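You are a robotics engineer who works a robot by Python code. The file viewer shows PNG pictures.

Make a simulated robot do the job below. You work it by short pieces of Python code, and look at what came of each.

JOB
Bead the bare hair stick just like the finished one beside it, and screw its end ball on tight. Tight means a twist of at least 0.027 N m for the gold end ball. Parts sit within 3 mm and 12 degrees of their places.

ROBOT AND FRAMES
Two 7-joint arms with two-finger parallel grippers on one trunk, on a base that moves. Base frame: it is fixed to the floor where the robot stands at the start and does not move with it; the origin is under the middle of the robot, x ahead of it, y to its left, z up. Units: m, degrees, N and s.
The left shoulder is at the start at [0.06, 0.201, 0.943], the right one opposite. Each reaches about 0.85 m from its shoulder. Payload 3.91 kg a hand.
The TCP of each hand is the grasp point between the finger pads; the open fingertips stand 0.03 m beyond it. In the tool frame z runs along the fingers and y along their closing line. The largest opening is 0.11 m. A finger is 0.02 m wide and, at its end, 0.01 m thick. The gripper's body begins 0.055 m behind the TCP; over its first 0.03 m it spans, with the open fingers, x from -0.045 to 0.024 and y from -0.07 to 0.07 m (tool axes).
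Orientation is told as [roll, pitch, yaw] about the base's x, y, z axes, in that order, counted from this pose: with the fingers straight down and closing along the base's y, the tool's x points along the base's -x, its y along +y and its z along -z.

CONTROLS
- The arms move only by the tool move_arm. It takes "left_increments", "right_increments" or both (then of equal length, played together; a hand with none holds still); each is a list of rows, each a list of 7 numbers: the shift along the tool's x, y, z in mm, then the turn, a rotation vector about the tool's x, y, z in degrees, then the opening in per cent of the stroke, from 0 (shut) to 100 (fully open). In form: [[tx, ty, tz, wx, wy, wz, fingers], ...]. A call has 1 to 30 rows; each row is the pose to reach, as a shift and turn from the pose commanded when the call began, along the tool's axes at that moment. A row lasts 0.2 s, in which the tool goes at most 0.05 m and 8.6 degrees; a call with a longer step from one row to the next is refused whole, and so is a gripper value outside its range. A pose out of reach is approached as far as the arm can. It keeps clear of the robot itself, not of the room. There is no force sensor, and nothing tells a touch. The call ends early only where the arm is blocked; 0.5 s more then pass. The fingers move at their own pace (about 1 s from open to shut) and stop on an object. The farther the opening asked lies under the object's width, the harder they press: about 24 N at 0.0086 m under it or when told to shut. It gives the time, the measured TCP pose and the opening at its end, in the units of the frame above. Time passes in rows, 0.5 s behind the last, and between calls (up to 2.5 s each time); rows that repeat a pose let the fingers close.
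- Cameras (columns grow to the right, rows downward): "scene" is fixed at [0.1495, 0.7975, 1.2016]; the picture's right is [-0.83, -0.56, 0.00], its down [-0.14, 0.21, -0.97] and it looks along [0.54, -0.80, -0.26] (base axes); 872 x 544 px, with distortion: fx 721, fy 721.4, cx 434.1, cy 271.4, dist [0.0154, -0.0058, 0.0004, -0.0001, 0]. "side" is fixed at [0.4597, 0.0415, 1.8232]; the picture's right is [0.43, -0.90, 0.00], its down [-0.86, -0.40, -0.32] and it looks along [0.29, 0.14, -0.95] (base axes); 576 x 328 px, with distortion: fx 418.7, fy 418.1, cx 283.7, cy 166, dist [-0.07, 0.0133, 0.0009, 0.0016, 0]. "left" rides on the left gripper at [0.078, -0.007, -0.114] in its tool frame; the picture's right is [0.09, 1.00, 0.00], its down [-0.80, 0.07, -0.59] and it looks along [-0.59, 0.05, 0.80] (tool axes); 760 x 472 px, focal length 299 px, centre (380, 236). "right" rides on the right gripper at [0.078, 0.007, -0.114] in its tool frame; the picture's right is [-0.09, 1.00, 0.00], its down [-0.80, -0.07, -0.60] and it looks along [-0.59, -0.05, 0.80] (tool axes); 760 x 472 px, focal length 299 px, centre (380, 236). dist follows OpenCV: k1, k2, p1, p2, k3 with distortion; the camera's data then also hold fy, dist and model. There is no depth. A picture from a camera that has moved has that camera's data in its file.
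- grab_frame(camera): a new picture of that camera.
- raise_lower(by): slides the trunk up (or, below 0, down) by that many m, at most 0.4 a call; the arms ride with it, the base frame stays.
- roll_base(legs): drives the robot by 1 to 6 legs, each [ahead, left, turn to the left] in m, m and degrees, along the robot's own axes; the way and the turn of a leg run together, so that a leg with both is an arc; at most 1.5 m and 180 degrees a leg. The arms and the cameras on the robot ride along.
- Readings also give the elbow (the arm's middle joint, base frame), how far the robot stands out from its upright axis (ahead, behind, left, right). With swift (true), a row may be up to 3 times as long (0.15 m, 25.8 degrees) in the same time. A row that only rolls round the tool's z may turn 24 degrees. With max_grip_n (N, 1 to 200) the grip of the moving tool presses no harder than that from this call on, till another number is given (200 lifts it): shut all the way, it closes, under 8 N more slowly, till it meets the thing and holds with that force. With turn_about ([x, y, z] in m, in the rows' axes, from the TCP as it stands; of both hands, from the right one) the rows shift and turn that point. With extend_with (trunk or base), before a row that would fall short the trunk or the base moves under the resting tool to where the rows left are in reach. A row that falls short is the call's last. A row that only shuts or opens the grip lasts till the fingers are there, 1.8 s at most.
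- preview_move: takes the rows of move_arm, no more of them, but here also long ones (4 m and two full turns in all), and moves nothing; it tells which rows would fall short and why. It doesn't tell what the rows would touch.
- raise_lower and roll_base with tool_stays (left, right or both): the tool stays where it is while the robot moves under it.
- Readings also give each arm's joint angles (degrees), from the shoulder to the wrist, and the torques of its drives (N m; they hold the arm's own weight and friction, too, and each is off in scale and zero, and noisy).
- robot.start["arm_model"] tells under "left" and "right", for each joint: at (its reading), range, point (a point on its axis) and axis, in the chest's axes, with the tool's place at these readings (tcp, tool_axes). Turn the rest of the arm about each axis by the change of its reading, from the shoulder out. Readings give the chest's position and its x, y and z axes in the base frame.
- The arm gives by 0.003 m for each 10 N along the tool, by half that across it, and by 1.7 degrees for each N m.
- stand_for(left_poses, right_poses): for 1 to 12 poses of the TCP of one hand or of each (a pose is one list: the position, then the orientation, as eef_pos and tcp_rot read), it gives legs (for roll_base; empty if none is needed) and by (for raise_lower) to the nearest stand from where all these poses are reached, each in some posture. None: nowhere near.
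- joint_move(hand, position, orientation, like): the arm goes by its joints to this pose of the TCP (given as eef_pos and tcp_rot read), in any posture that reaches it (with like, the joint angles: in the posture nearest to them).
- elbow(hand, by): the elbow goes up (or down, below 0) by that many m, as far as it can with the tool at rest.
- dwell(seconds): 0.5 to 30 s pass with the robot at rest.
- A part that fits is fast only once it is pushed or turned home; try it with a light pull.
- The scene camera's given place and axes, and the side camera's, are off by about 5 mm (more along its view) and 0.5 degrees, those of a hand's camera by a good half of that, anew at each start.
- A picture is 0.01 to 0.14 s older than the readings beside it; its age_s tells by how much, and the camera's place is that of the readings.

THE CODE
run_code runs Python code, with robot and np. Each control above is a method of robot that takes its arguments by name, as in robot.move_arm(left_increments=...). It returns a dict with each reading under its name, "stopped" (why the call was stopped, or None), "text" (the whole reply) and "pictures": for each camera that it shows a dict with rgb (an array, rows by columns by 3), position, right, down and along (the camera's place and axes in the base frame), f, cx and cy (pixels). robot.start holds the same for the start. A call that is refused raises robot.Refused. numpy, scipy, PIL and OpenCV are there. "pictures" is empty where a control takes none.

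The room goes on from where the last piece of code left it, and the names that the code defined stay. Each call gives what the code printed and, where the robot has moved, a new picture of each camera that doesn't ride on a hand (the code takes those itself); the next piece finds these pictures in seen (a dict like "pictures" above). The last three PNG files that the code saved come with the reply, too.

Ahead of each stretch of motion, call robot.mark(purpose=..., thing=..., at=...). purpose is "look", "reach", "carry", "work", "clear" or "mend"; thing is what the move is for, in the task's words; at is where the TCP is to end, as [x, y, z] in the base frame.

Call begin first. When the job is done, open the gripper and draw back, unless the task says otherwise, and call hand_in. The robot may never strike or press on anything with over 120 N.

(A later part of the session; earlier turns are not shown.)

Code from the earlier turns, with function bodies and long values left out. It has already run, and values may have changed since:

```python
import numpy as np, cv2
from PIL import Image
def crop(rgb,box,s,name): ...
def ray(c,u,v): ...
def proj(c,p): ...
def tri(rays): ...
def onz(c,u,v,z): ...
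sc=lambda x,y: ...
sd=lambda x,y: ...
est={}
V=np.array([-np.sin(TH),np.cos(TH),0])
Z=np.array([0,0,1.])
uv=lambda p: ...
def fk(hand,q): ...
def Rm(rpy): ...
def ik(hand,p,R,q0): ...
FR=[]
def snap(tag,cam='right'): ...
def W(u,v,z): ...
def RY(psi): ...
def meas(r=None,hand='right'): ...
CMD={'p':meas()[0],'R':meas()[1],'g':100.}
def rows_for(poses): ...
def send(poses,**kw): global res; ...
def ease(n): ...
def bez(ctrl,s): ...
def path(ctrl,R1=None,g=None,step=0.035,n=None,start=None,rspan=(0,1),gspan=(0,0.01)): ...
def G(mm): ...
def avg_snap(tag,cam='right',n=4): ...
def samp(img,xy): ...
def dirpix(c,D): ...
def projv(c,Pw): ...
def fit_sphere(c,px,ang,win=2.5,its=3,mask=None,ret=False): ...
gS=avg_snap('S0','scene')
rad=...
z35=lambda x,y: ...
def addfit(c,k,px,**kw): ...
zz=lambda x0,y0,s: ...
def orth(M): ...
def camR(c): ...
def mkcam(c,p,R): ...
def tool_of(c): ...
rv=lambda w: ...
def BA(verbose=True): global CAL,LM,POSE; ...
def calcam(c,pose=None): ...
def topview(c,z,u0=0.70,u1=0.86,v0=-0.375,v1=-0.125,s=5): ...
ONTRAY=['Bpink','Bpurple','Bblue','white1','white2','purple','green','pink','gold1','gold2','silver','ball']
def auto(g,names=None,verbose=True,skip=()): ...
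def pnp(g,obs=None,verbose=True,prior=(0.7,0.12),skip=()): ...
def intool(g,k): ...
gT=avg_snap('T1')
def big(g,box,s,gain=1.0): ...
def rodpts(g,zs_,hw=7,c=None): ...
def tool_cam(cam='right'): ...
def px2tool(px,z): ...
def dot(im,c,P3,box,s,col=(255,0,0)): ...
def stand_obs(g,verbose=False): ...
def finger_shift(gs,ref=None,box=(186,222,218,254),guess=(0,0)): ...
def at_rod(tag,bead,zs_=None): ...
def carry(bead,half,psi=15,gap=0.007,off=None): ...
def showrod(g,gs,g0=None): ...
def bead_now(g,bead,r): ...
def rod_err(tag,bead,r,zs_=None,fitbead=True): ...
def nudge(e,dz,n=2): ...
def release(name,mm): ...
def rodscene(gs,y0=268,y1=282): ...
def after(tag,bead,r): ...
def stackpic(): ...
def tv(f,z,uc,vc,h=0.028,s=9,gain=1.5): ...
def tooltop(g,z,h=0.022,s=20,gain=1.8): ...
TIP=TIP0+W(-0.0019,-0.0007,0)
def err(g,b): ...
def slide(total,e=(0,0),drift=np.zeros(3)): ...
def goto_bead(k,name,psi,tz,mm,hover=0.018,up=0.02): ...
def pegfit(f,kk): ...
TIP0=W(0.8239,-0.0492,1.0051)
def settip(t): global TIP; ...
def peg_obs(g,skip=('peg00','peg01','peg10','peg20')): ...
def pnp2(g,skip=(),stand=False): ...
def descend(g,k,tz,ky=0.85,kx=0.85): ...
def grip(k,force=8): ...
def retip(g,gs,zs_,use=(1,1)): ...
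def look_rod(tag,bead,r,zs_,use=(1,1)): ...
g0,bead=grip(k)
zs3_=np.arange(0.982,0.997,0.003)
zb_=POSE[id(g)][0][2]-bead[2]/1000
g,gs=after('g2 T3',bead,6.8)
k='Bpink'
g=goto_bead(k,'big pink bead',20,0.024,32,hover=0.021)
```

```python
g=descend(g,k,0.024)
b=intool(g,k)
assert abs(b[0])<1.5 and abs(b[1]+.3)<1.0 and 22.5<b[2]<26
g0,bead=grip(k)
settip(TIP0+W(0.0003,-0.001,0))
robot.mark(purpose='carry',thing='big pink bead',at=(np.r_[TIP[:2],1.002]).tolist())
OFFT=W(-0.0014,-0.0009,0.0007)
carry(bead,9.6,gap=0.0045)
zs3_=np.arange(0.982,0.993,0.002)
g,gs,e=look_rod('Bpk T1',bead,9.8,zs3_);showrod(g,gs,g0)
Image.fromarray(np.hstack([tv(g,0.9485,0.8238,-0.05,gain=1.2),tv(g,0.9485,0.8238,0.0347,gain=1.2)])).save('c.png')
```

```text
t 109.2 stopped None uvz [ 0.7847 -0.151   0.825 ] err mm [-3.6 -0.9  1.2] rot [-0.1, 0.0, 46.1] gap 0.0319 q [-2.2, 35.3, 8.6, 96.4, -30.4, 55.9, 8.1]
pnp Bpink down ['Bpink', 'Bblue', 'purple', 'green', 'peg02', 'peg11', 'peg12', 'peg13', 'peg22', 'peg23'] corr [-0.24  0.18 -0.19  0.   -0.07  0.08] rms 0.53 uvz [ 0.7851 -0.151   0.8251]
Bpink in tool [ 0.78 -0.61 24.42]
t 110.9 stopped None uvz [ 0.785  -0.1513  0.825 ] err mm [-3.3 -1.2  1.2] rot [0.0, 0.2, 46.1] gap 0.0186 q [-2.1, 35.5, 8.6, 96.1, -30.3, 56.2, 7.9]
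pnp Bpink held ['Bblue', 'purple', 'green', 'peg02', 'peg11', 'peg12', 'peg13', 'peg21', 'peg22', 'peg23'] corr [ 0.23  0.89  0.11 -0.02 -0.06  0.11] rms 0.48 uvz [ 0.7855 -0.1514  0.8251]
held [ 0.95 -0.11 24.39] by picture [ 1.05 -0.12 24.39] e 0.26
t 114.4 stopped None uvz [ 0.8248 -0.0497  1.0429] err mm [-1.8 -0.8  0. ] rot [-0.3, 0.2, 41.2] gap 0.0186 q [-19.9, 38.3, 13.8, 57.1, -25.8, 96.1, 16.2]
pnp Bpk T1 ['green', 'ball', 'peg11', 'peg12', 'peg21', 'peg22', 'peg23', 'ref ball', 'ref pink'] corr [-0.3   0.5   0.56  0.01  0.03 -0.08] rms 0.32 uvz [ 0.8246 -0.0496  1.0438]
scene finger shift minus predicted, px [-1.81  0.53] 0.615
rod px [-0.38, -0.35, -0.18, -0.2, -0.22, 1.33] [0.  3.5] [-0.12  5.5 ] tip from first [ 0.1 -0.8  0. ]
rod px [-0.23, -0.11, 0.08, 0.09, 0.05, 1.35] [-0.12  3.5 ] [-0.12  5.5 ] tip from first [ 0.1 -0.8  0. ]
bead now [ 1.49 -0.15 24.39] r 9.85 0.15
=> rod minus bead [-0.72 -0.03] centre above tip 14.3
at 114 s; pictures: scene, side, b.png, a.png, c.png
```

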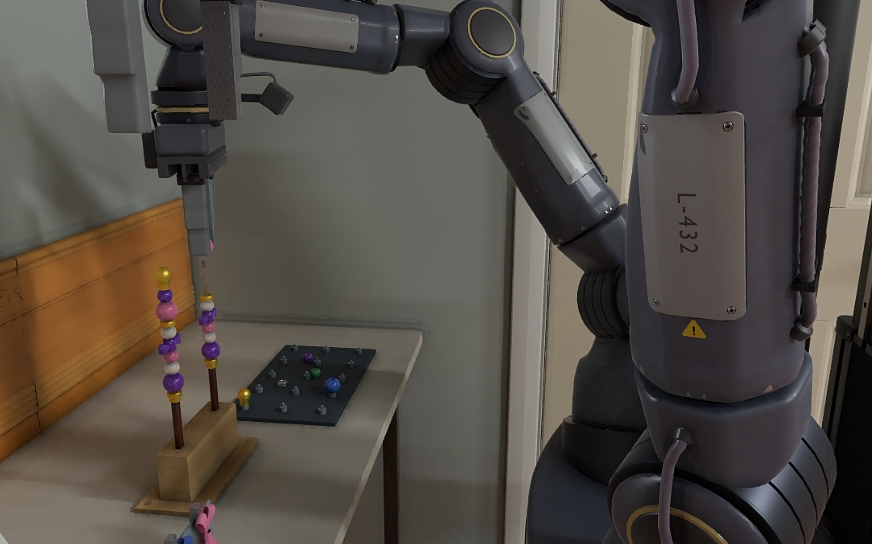

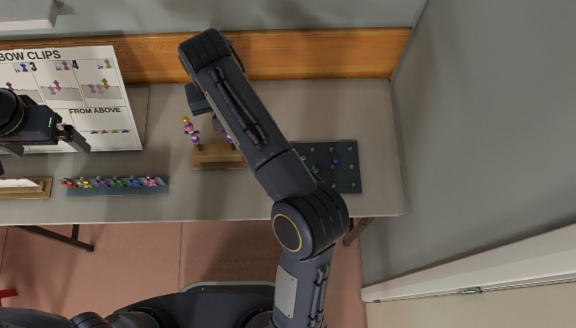

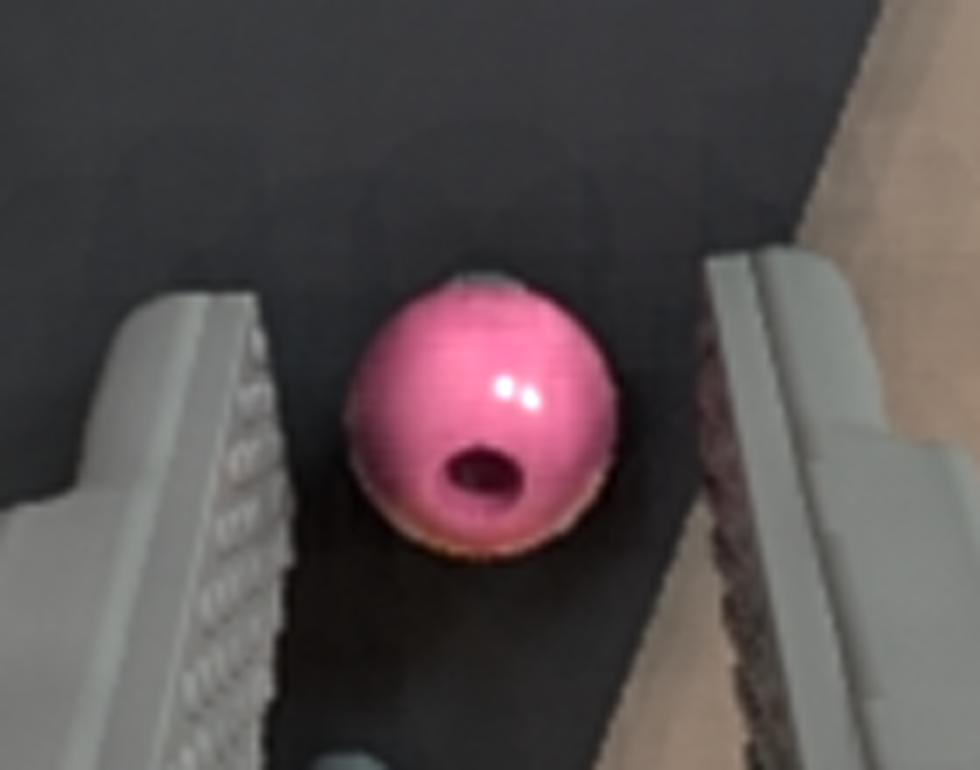

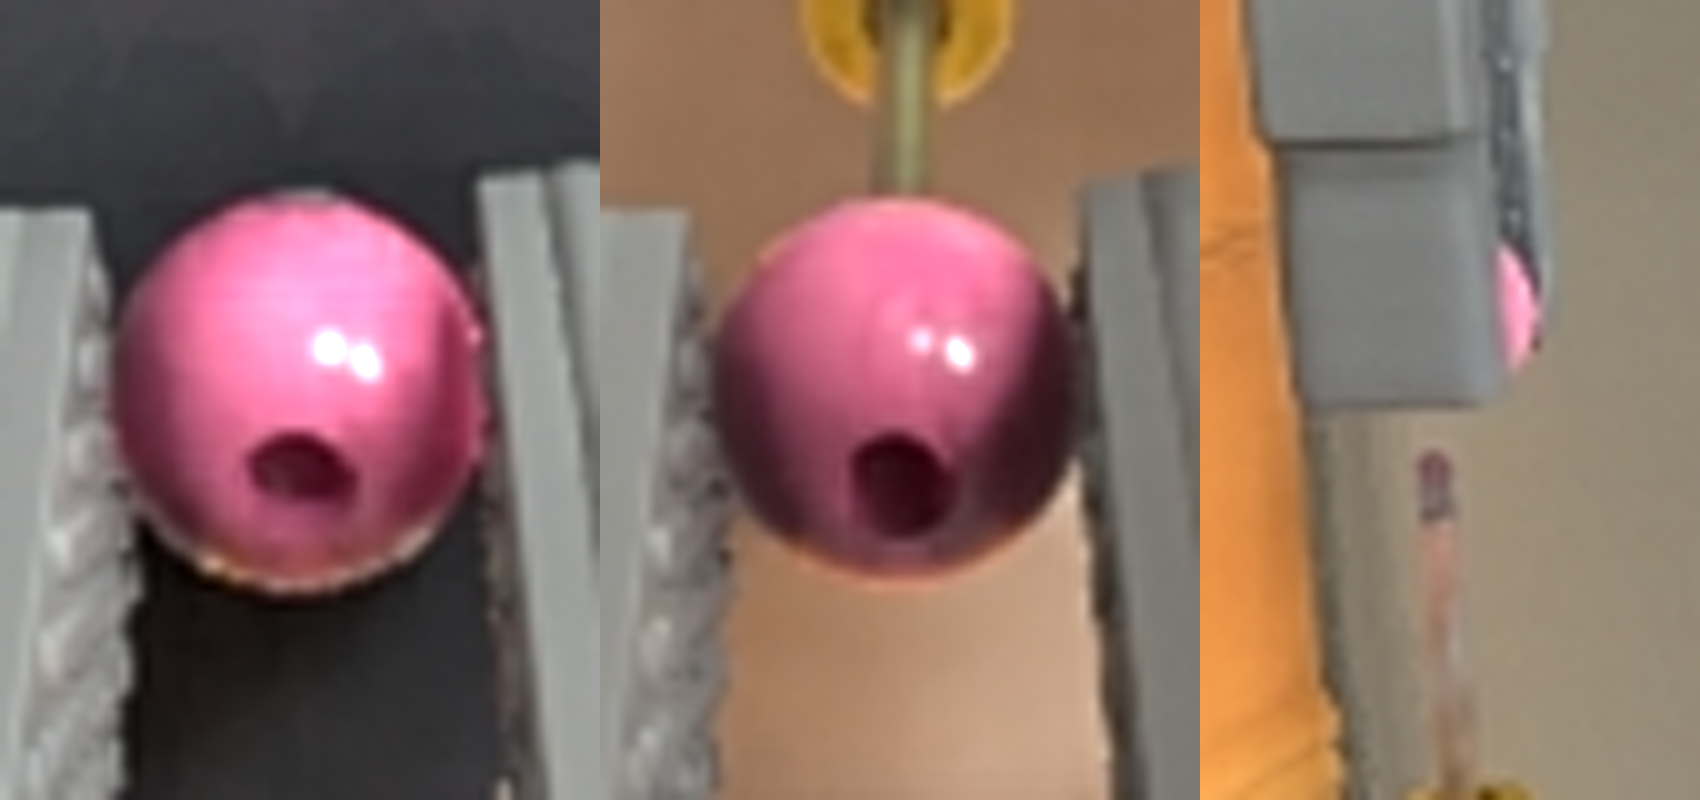

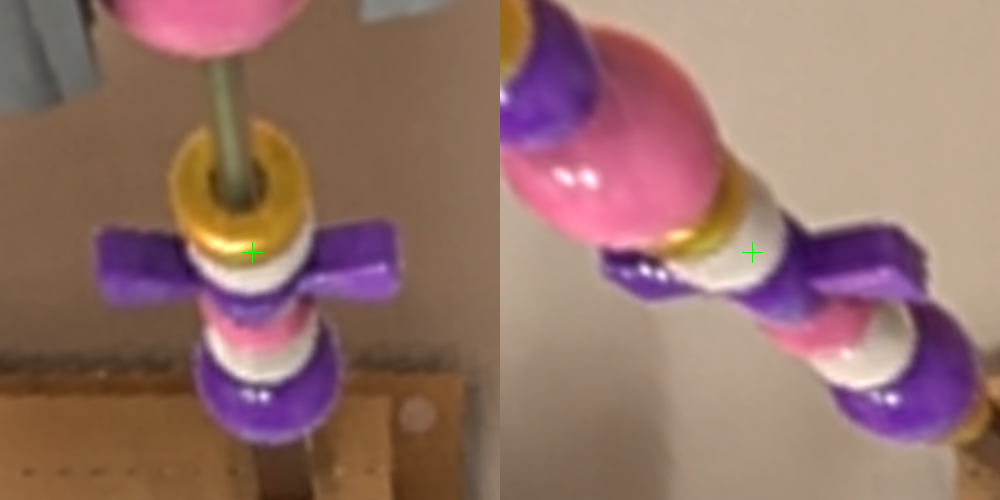

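```python
bead=np.array([1.3,-0.15,24.39])
nudge([-0.95,0.0],3.0)
g,gs,e=look_rod('Bpk T2',bead,9.8,np.arange(0.978,0.987,0.002));showrod(g,gs)
```

```text
t 115.1 stopped None uvz [ 0.8243 -0.0487  1.0399] err mm [-3.2 -0.   0. ] rot [-0.2, 0.2, 41.2] gap 0.0186 q [-19.8, 38.5, 13.8, 57.2, -25.8, 95.8, 16.2]
pnp Bpk T2 ['purple', 'ball', 'peg11', 'peg21', 'peg22', 'peg23', 'ref ball', 'ref pink'] corr [ 1.35  0.96  1.06  0.01 -0.   -0.1 ] rms 0.44 uvz [ 0.8259 -0.0492  1.041 ]
scene finger shift minus predicted, px [-1.73  0.59] 0.618
rod px [0.91, -0.74, -0.65, -0.73, -0.18] [-0.12  3.5 ] [-0.25  5.75] tip from first [-0.1 -0.4  0. ]
rod px [-0.93, -0.72, -0.52, -0.28, 0.53] [-0.06  3.38] [-0.25  5.75] tip from first [-0.3 -0.   0. ]
bead now [ 1.48 -0.13 24.39] r 9.85 0.14
=> rod minus bead [0.76 0.81] centre above tip 11.6
at 115 s; pictures: scene, side, a.png
```

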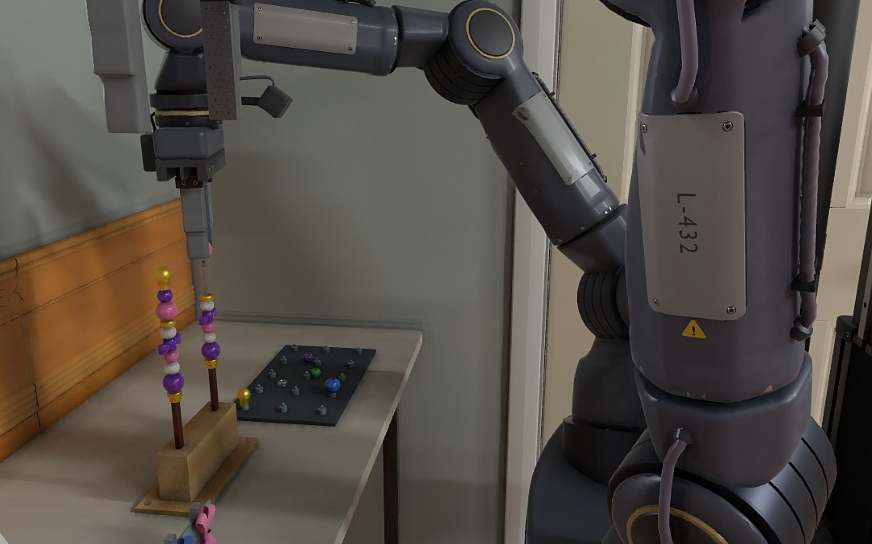

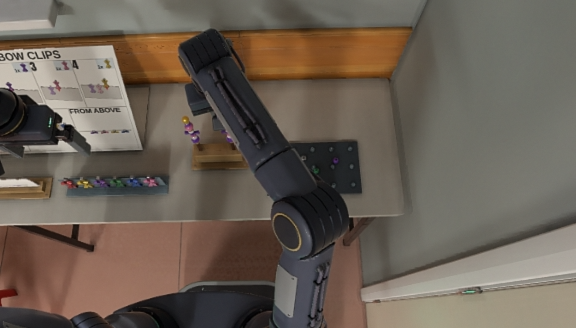

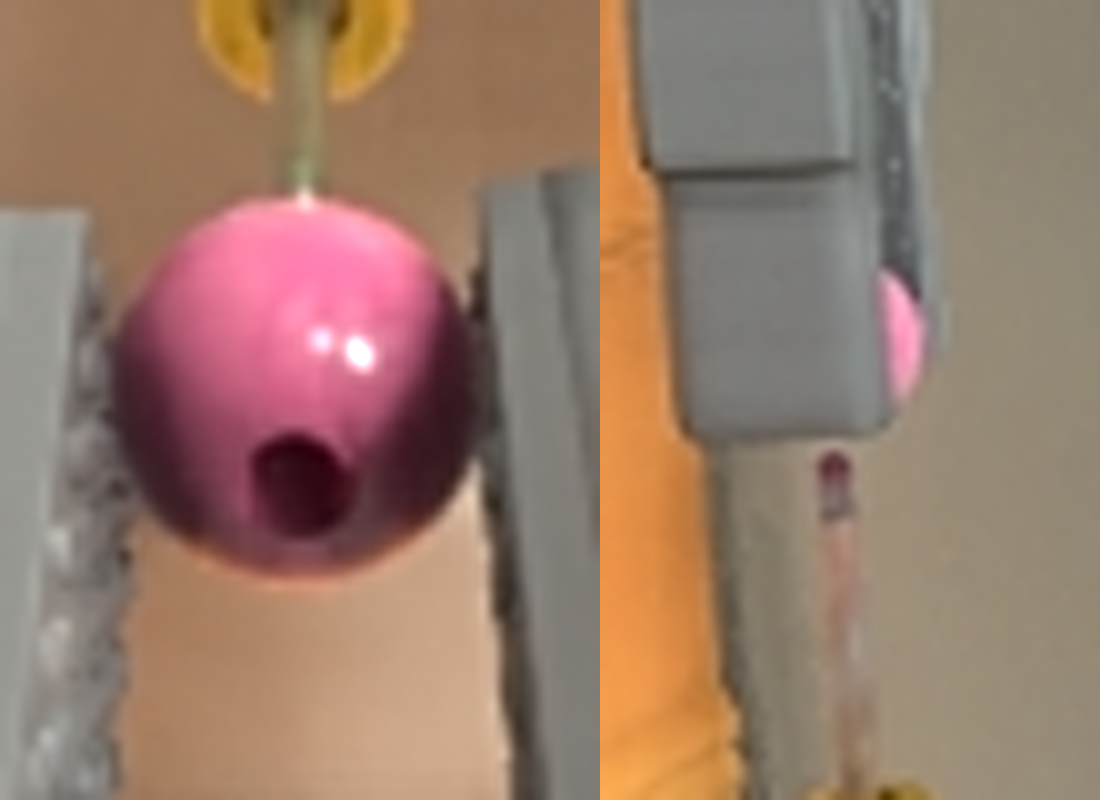

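```python
settip(TIP0+W(0.0001,-0.0008,0));e=err(g,bead)
zb_=POSE[id(g)][0][2]-bead[2]/1000
slide((zb_-0.9788)*1000,(0.45,0.0),W(0,0.0002,0))
g,gs=after('Bpk T3',bead,9.8);pnp2(g,stand=True)
```

```text
=> rod minus bead [ 0.69 -0.05] centre above tip 11.6
t 116.6 stopped None uvz [ 0.8241 -0.0485  1.0035] err mm [-3.   0.1  1.5] rot [-0.3, 0.3, 41.2] gap 0.0186 q [-18.3, 38.4, 13.3, 64.0, -25.7, 89.3, 17.2]
bead now [ 1.51 -0.13 24.39] r 9.84 0.22
pnp Bpk T3 ['ball', 'peg11', 'peg21', 'peg22', 'ref pink'] corr [ 0.8   0.65  0.62  0.01  0.02 -0.07] rms 0.39 uvz [ 0.8253 -0.0486  1.0043]
at 117 s; pictures: scene, side, a.png
```

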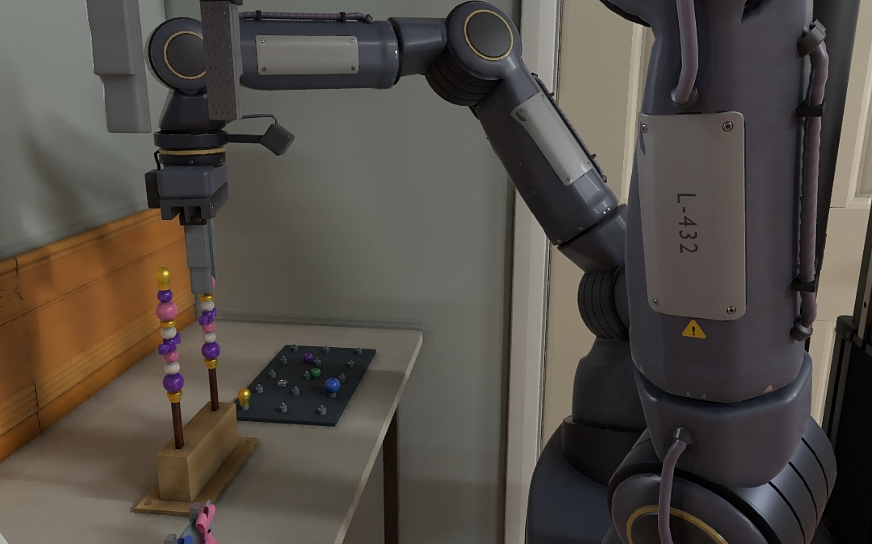

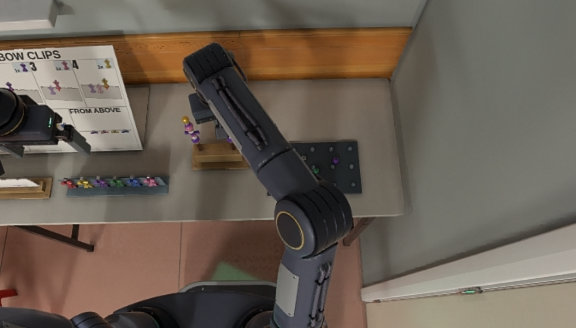

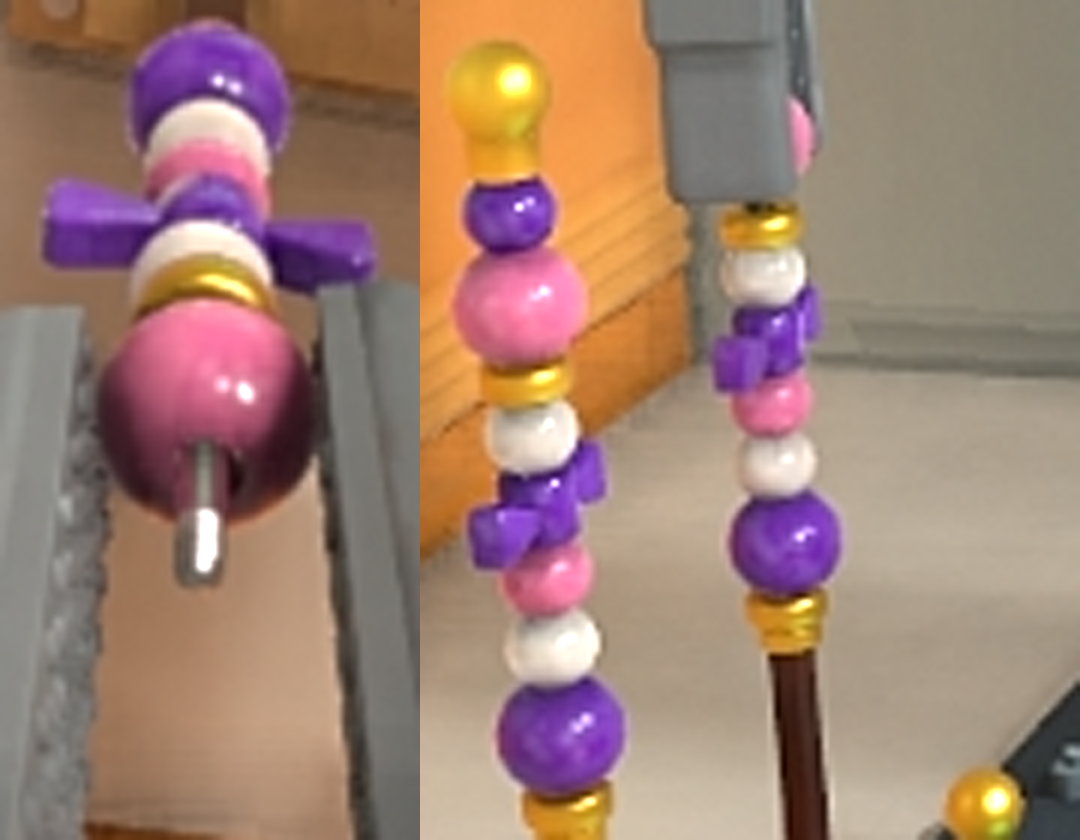

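```python
release('big pink bead',30)
gb=avg_snap('Bpk rel');pnp2(gb,stand=True)
k='purple'
OFFM=W(-0.0024,-0.0005,0.0012)
g=goto_bead(k,'small purple bead',-16,0.0255,22)
pnp2(g);print(intool(g,k))
stackpic()
Image.fromarray(big(g,(260,100,500,280),4,1.4)).save('b.png')
Image.fromarray(tv(gb,1.0051,0.8239,-0.0492,h=0.0125,s=20,gain=1.2)).save('c.png')
```

```text
t 117.6 stopped None uvz [ 0.8253 -0.0493  1.004 ] err mm [-1.8 -0.7  2. ] rot [-0.3, 0.3, 41.2] gap 0.0297 q [-18.2, 38.4, 13.3, 63.9, -25.7, 89.3, 17.2]
pnp Bpk rel ['ball', 'peg11', 'peg21', 'peg22', 'peg23', 'ref pink'] corr [ 0.15  0.25 -0.33 -0.    0.03 -0.06] rms 0.51 uvz [ 0.8254 -0.0497  1.0033]
[[-5.0, -1.0, 4.0], [-25.0, -1.0, 17.0], [-38.0, 8.0, 22.0], [-48.0, 30.0, 24.0], [-53.0, 59.0, 24.0]]
t 122.0 stopped None uvz [ 0.803  -0.31    0.8353] err mm [-0.8  0.2  0.9] rot [0.1, 0.3, 10.4] gap 0.0218 q [10.6, 31.7, 0.1, 87.5, -23.1, 59.3, 16.7]
pnp purple hover ['purple', 'green', 'ball'] corr [-0.55 -0.04  0.34  0.05  0.02  0.05] rms 0.16 uvz [ 0.802  -0.3099  0.835 ]
purple in tool [ 0.17 -0.94 42.96]
pnp purple hover ['purple', 'green', 'ball', 'peg03', 'peg04', 'peg11', 'peg12', 'peg13', 'peg14', 'peg21', 'peg22'] corr [-0.61 -0.09  0.53  0.01  0.02  0.04] rms 0.35 uvz [ 0.802  -0.3099  0.8352]
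[ 0.09 -0.89 43.15]
rod (np.float64(0.12), np.float64(6.0)) (np.float64(0.12), np.float64(4.25))
at 122 s; pictures: scene, side, a.png, b.png, c.png
```

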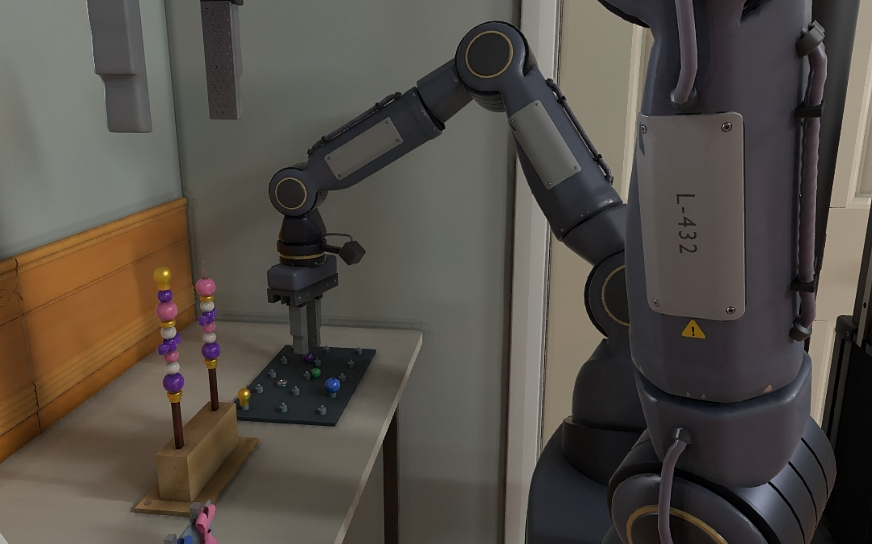

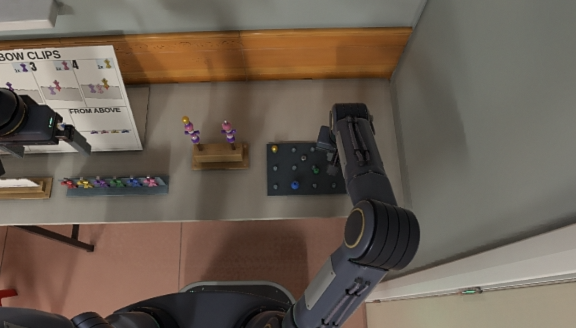

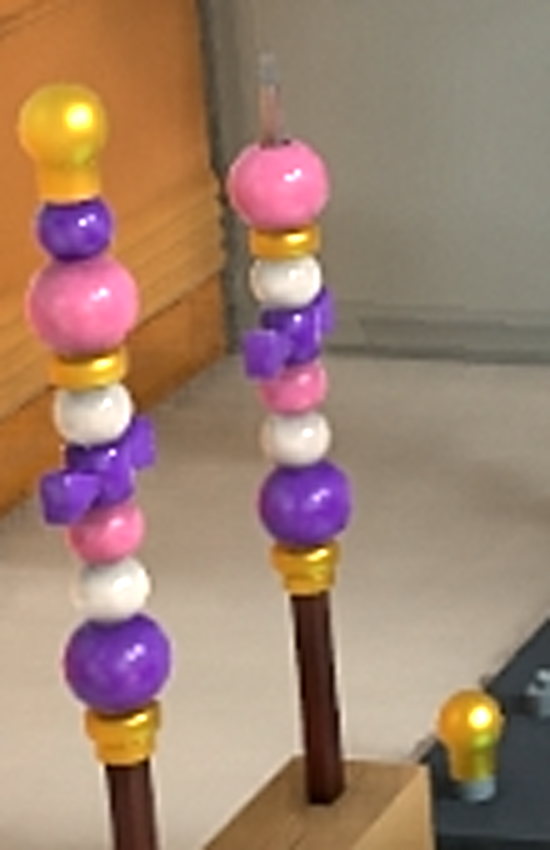

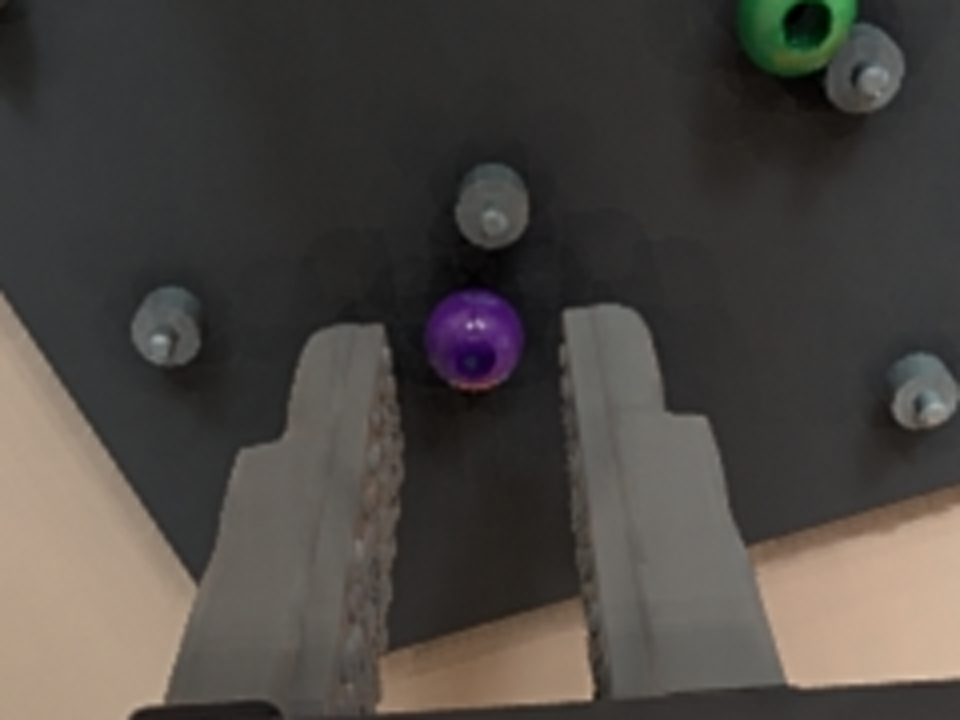

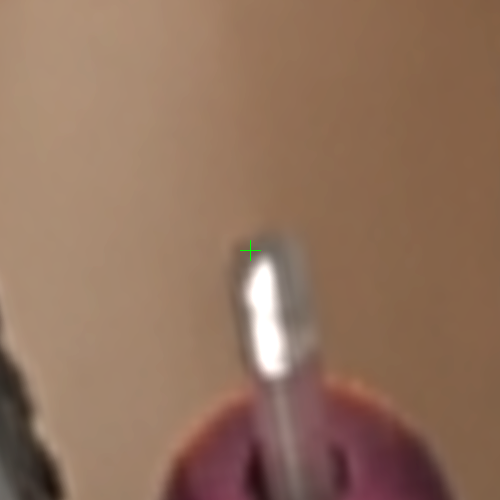

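```python
g=descend(g,k,0.0255)
b=intool(g,k)
assert abs(b[0])<1.5 and abs(b[1]+.3)<1.0 and 24<b[2]<27
g0,bead=grip(k)
settip(TIP0+W(-0.0001,-0.0008,0))
robot.mark(purpose='carry',thing='small purple bead',at=(np.r_[TIP[:2],1.019]).tolist())
OFFT=W(-0.0014,-0.0007,0.0009)
carry(bead,6.4,gap=0.0045)
def look2(tag,bead,r):
    g=avg_snap(tag);gs=avg_snap(tag+'s','scene');pnp2(g,stand=True)
    p,R=POSE[id(g)];cS=calcam(gs);p1,R1=POSE[id(gT)];tp=np.array([0,0.014,0.02])
    pred=projv(cS,p+R@tp)-projv(cS,p1+R1@tp);s,cc=finger_shift(gs,guess=pred);print('scene finger shift minus predicted, px',(s-pred).round(2),round(cc,3))
    print('scene rod',rodscene(gs,261,267),rodscene(gs,267,273))
    b=bead_now(g,bead,r);e=err(g,(b+bead)/2)
    im=big(g,(360,165,400,225),15,1.4);c=calcam(g)
    for z in np.arange(0.985,1.006,0.004):
        for s_ in(-1,1):dot(im,c,np.r_[TIP[:2],z]+R[:,1]*0.0019*s_,(360,165),15,(0,255,0))
    Image.fromarray(np.hstack([big(g0,(360,165,400,225),15,1.6),im,big(gs,(183,230,223,290),15,1.7)])).save('a.png')
    return g,gs,e
g,gs,e=look2('pu T1',bead,6.8)
```

```text
t 123.2 stopped None uvz [ 0.8018 -0.31    0.8175] err mm [-1.9  0.5  0.8] rot [0.0, 0.3, 10.4] gap 0.0218 q [11.2, 33.2, -0.3, 88.5, -23.4, 56.6, 16.9]
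pnp purple down ['purple', 'green', 'ball', 'peg03', 'peg04', 'peg11', 'peg12', 'peg13', 'peg14', 'peg21', 'peg22'] corr [-0.22 -0.48 -0.04  0.05  0.    0.03] rms 0.39 uvz [ 0.8014 -0.3106  0.8177]
purple in tool [-1.800e-01 -2.000e-02  2.563e+01]
t 124.4 stopped None uvz [ 0.8023 -0.3117  0.8175] err mm [-1.4 -1.2  0.8] rot [0.3, 0.0, 10.4] gap 0.0134 q [11.4, 33.0, -0.3, 88.6, -23.3, 56.3, 16.7]
pnp purple held ['green', 'ball', 'peg03', 'peg04', 'peg11', 'peg12', 'peg13', 'peg14', 'peg21', 'peg22'] corr [-0.94  0.41  0.23 -0.03  0.03  0.02] rms 0.36 uvz [ 0.8012 -0.3109  0.8181]
held [-0.15  0.22 26.01] by picture [ 0.18 -0.21 26.01] e 0.16
t 129.2 stopped None uvz [ 0.8246 -0.049   1.0415] err mm [-0.7  0.1  0.4] rot [-0.1, 0.1, 41.1] gap 0.0134 q [-19.8, 38.3, 13.8, 57.5, -25.7, 95.6, 16.2]
pnp pu T1 ['ball', 'peg11', 'peg21', 'peg22', 'peg23', 'peg24', 'ref ball', 'ref pink'] corr [-0.11  0.64  0.53  0.01 -0.03 -0.03] rms 0.35 uvz [ 0.8248 -0.0492  1.0424]
scene finger shift minus predicted, px [0.14 0.08] 0.966
scene rod (np.float64(-0.31), np.float64(3.38)) (np.float64(-0.25), np.float64(4.0))
bead now [ 0.44 -0.25 26.01] r 6.61 0.11
=> rod minus bead [ 0.85 -0.24] centre above tip 11.3
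at 129 s; pictures: scene, side, b.png, a.png
```

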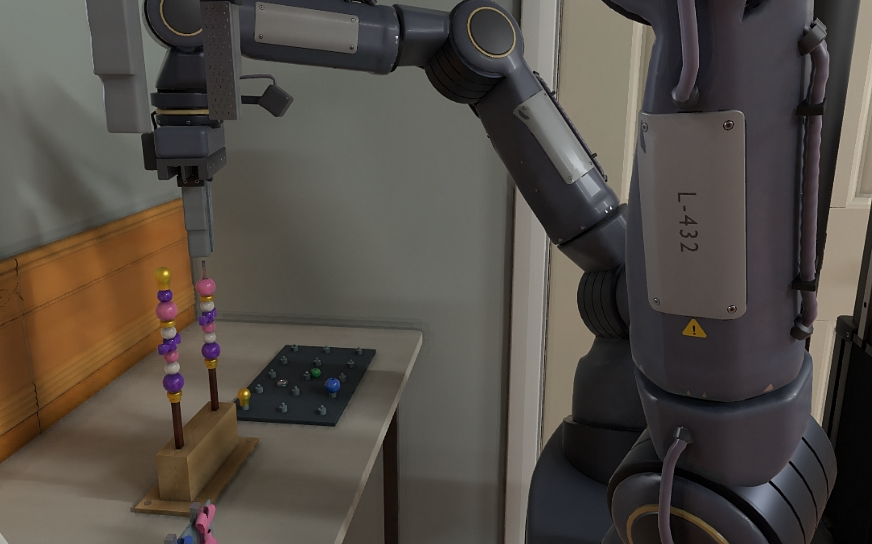

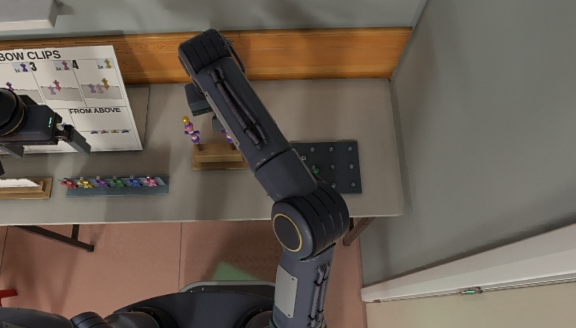

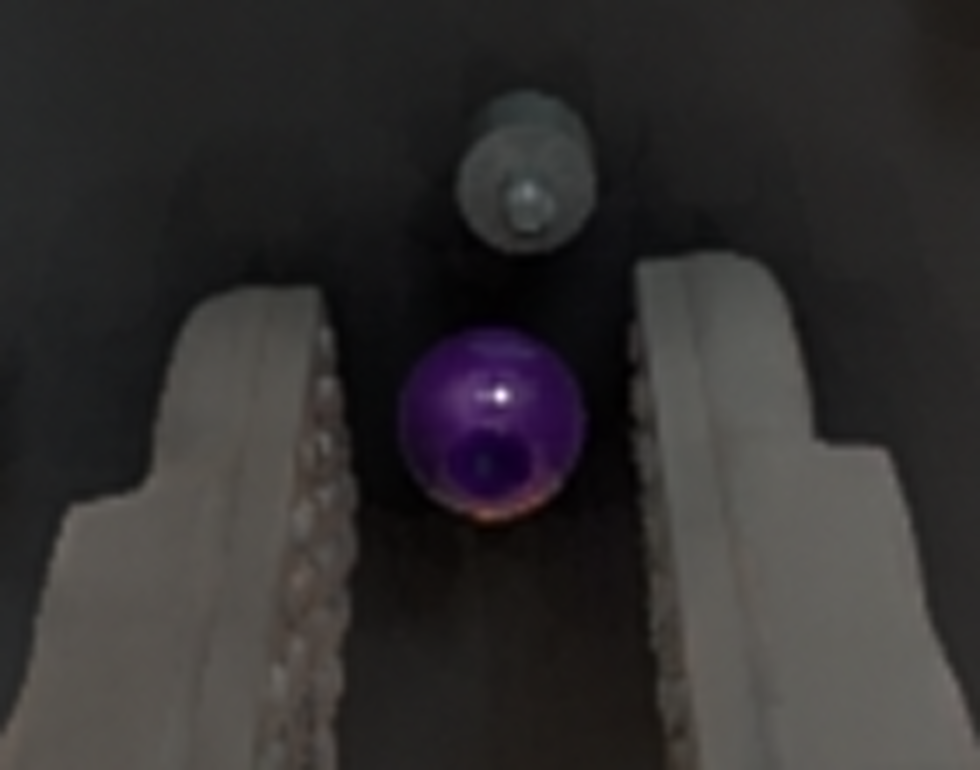

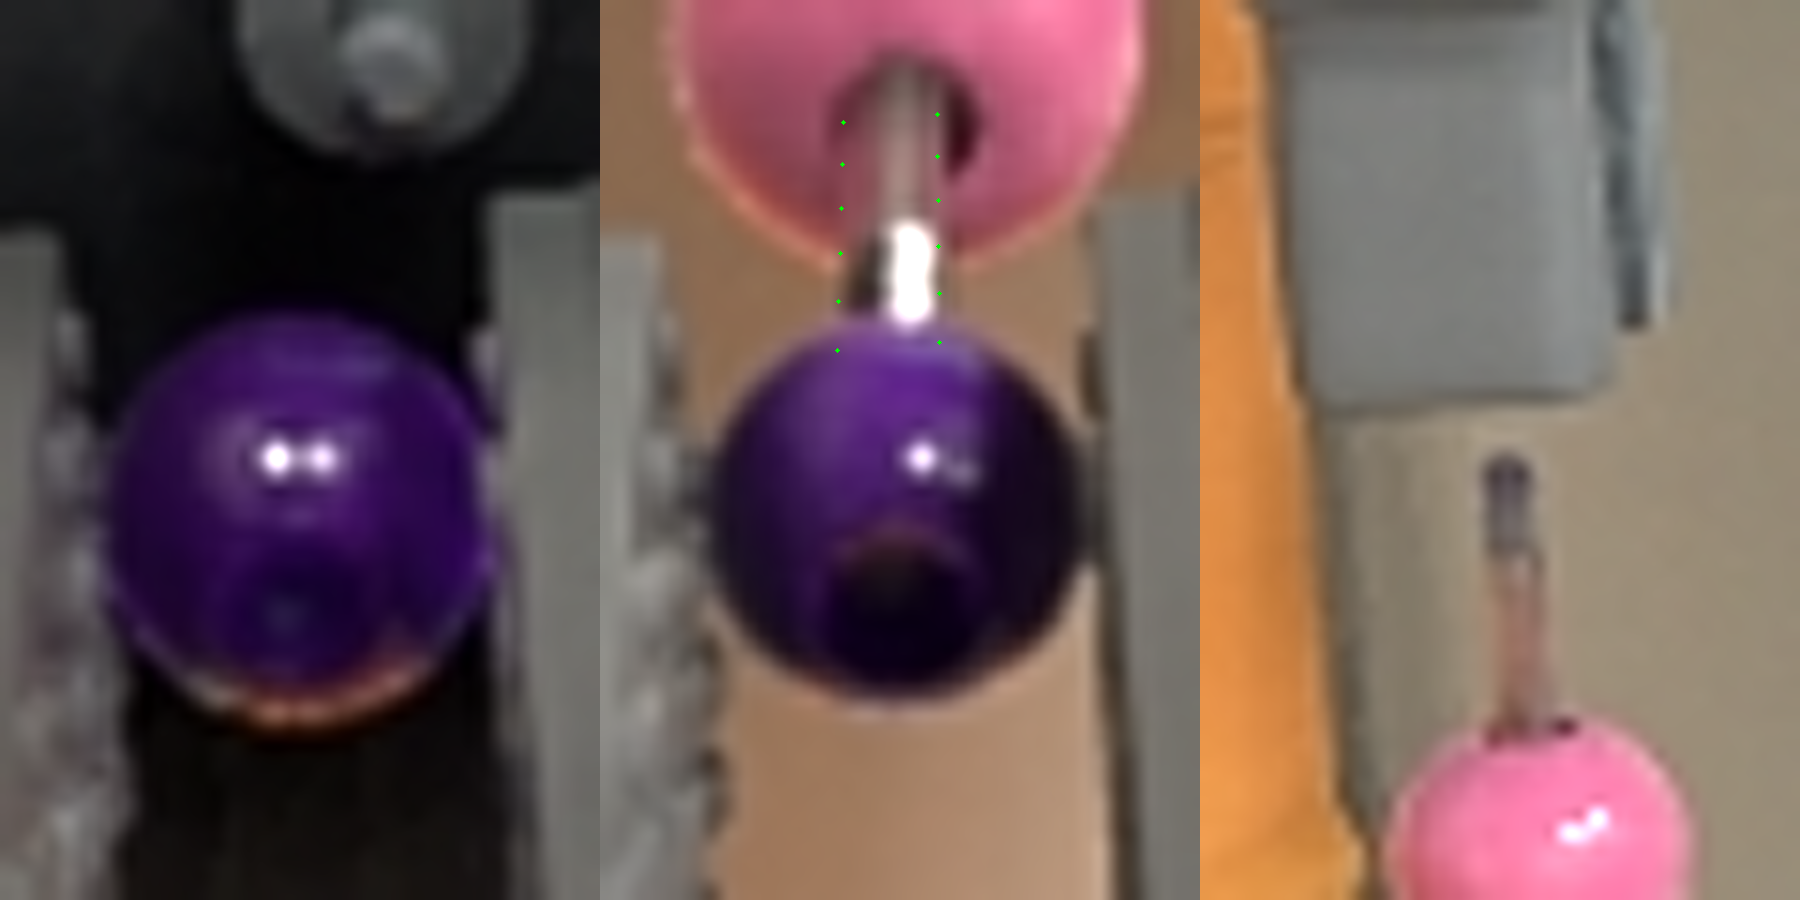

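```python
zb_=POSE[id(g)][0][2]-bead[2]/1000
slide((zb_-0.9935)*1000,(0.6,-0.15))
g,gs=after('pu T3',bead,6.8);pnp2(g,stand=True)
Image.fromarray(np.hstack([big(gS,(225,375,265,420),16,1.7),big(gS,(143,258,183,303),16,1.7)])).save('b.png')
for nm,px in {'ballc':(243.4,393.5)}.items():print(uv(est['ball']))
```

```text
t 130.6 stopped None uvz [ 0.826  -0.0492  1.0205] err mm [1.2 0.2 2.2] rot [-0.1, 0.1, 41.1] gap 0.0134 q [-18.7, 38.0, 13.6, 61.9, -25.7, 91.5, 16.8]
bead now [ 0.64 -0.23 26.01] r 6.8 0.24
pnp pu T3 ['ball', 'peg21', 'peg22', 'peg23', 'peg24', 'ref ball'] corr [-0.27 -0.23 -0.86 -0.03 -0.02  0.03] rms 0.39 uvz [ 0.8245 -0.0502  1.0191]
[ 0.8346 -0.1517  0.8048]
at 131 s; pictures: scene, side, a.png, b.png
```

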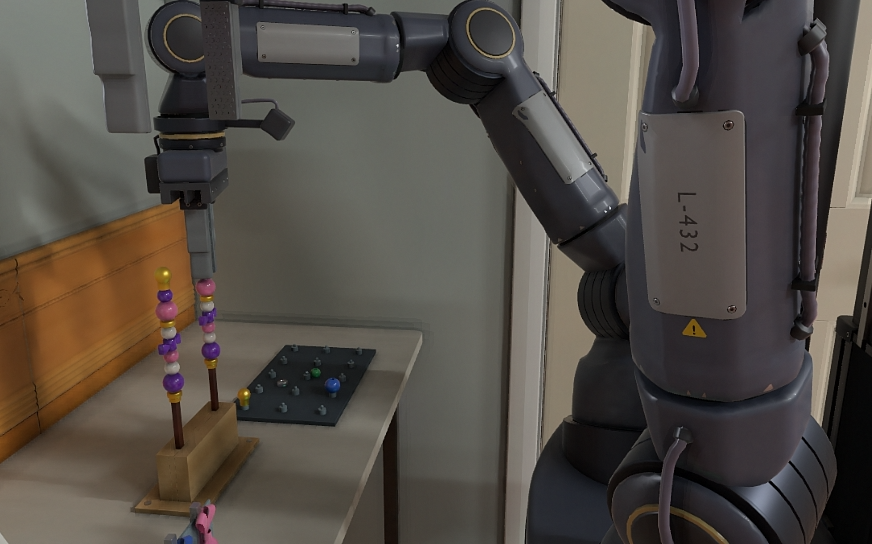

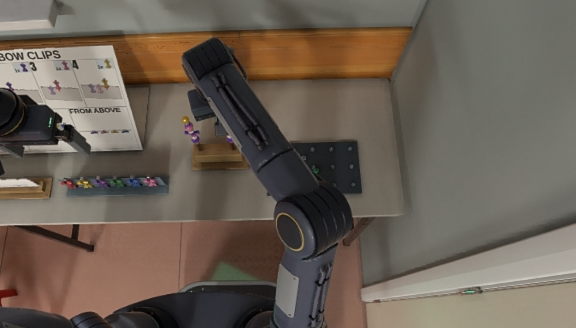

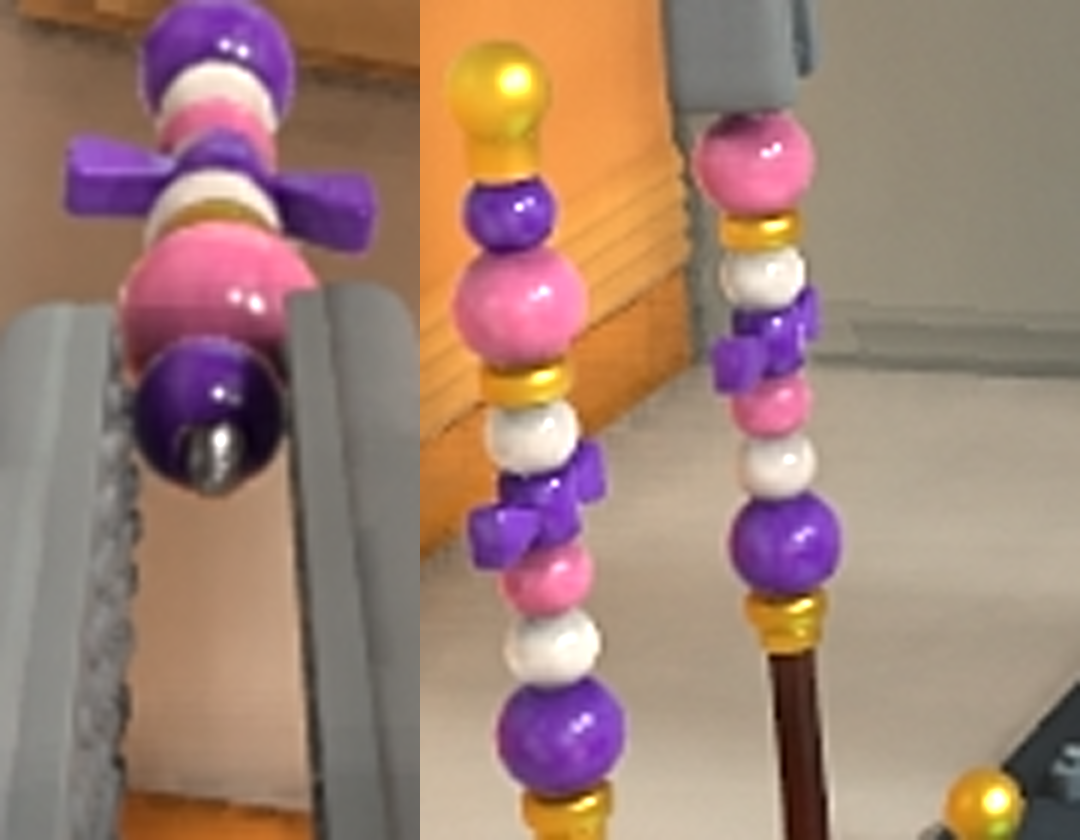

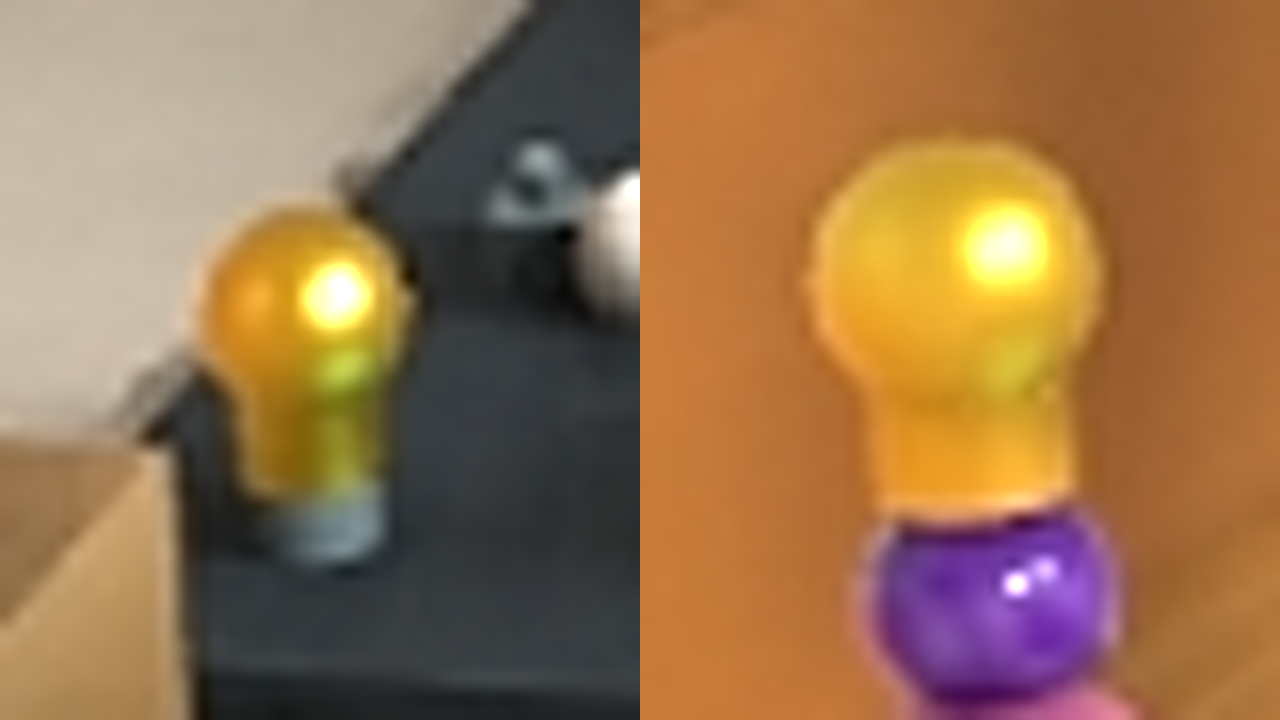

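```python
print('q7 torques',[f['res']['right_joint torques'][6] for f in FR if f['cam']=='right'])
release('small purple bead',28)
gb=avg_snap('pu rel');pnp2(gb,stand=True)
Image.fromarray(tv(gb,1.0051,0.8239,-0.0492,h=0.0125,s=20,gain=1.2)).save('c.png')
k='ball';rad['ball']=7.9
OFFM=W(-0.0016,-0.0008,0.0011)
gp=est[k]+Z*0.024
robot.mark(purpose='reach',thing='gold end ball',at=gp.tolist())
p0=CMD['p'];R1=RY(100);t=gp+Z*0.02-OFFM
first=[(p0+Z*0.008,CMD['R'],CMD['g']),(p0+Z*0.022,CMD['R'],CMD['g'])]
ctrl=[p0+Z*0.045-V*0.02,np.r_[(t-V*0.02)[:2],1.07],np.r_[(t-V*0.01)[:2],1.0],t+Z*0.06,t+Z*0.006]
ps=first+path(ctrl,R1,G(28),step=0.03,start=first[-1],rspan=(0,0.72),n=17)+[(t,R1,G(28))]
for p,R,gg in ps:
    out=[]
    for P3,r in ((TIP,0.002),(np.r_[TIP[:2],0.998],0.007),(np.r_[TIP[:2],0.985],0.01),(np.r_[TIP[:2],0.95],0.018)):
        q=R.T@(P3-p)
        if q[2]<-0.05:out.append(max(abs(q[1])-0.075,-0.05-q[0],q[0]-0.1)-r)
        elif q[2]<0.033 and p is not first[0][0]:out.append(max(abs(q[1])-0.032,abs(q[0])-0.012)-r)
    print(uv(p),round(np.degrees(np.arctan2(-R[1,0],-R[0,0]))-26.4),np.round(np.array(out)*1000))
print(robot.preview_move(right_increments=rows_for(ps))['text'])
```

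```text
q7 torques [-0.04, 0.0, 0.0, 0.0, -0.05, -0.03, -0.05, -0.04, 0.0, -0.01, -0.07, -0.03, -0.01, 0.0, 0.02, -0.03, 0.0, -0.03, -0.06, -0.03, -0.07, -0.03, -0.05, -0.01, -0.03, 0.02, 0.01, -0.01, -0.06, 0.01, -0.08, -0.02, -0.04, -0.01, -0.02, 0.01, -0.09, -0.09, -0.04, -0.06, -0.07, -0.01, -0.01, -0.02, 0.0, 0.0, -0.03, -0.01, -0.02, -0.05, -0.08, -0.04, -0.05, -0.01, -0.02, 0.01, -0.01, 0.0, -0.06, -0.05, -0.02]
t 131.4 stopped None uvz [ 0.8261 -0.049   1.0209] err mm [1.3 0.3 2.6] rot [-0.1, 0.2, 41.1] gap 0.0283 q [-18.7, 38.1, 13.6, 61.8, -25.7, 91.7, 16.8]
pnp pu rel ['ball', 'peg11', 'peg12', 'peg21', 'peg22', 'peg23', 'ref ball', 'ref pink'] corr [-0.12 -0.44 -0.96 -0.01 -0.03  0.01] rms 0.71 uvz [ 0.8246 -0.0502  1.0194]
[ 0.8248 -0.0493  1.0263] 15 []
[ 0.8248 -0.0493  1.0403] 15 []
[ 0.8251 -0.0569  1.0459] 19 []
[ 0.8259 -0.0681  1.0503] 24 []
[ 0.8271 -0.0821  1.0526] 30 []
[ 0.8287 -0.098   1.052 ] 37 []
[ 0.8305 -0.1148  1.0469] 45 []
[ 0.8322 -0.13    1.0362] 53 [45.]
[ 0.8337 -0.1414  1.0204] 61 [61. 56.]
[ 0.8347 -0.1485  1.0016] 70 [75. 70. 67.]
[ 0.8353 -0.1523  0.9817] 78 [84. 79. 76. 68.]
[ 0.8358 -0.1539  0.9616] 87 [89. 84. 81. 73.]
[ 0.836  -0.1541  0.9419] 95 [53. 48. 83. 75.]
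[ 0.8361 -0.1536  0.9232] 100 [52. 47. 44. 74.]
[ 0.8362 -0.1528  0.9056] 100 [51. 46. 43. 73.]
[ 0.8362 -0.152   0.8895] 100 [51. 46. 43. 35.]
[ 0.8362 -0.1514  0.8752] 100 [50. 45. 42. 34.]
[ 0.8362 -0.151   0.8632] 100 [50. 45. 42. 34.]
[ 0.8362 -0.1509  0.8537] 100 [50. 45. 42. 34.]
[ 0.8362 -0.1509  0.8477] 100 [50. 45. 42. 34.]
every row is in reach
at 131 s; pictures: scene, side, c.png
```

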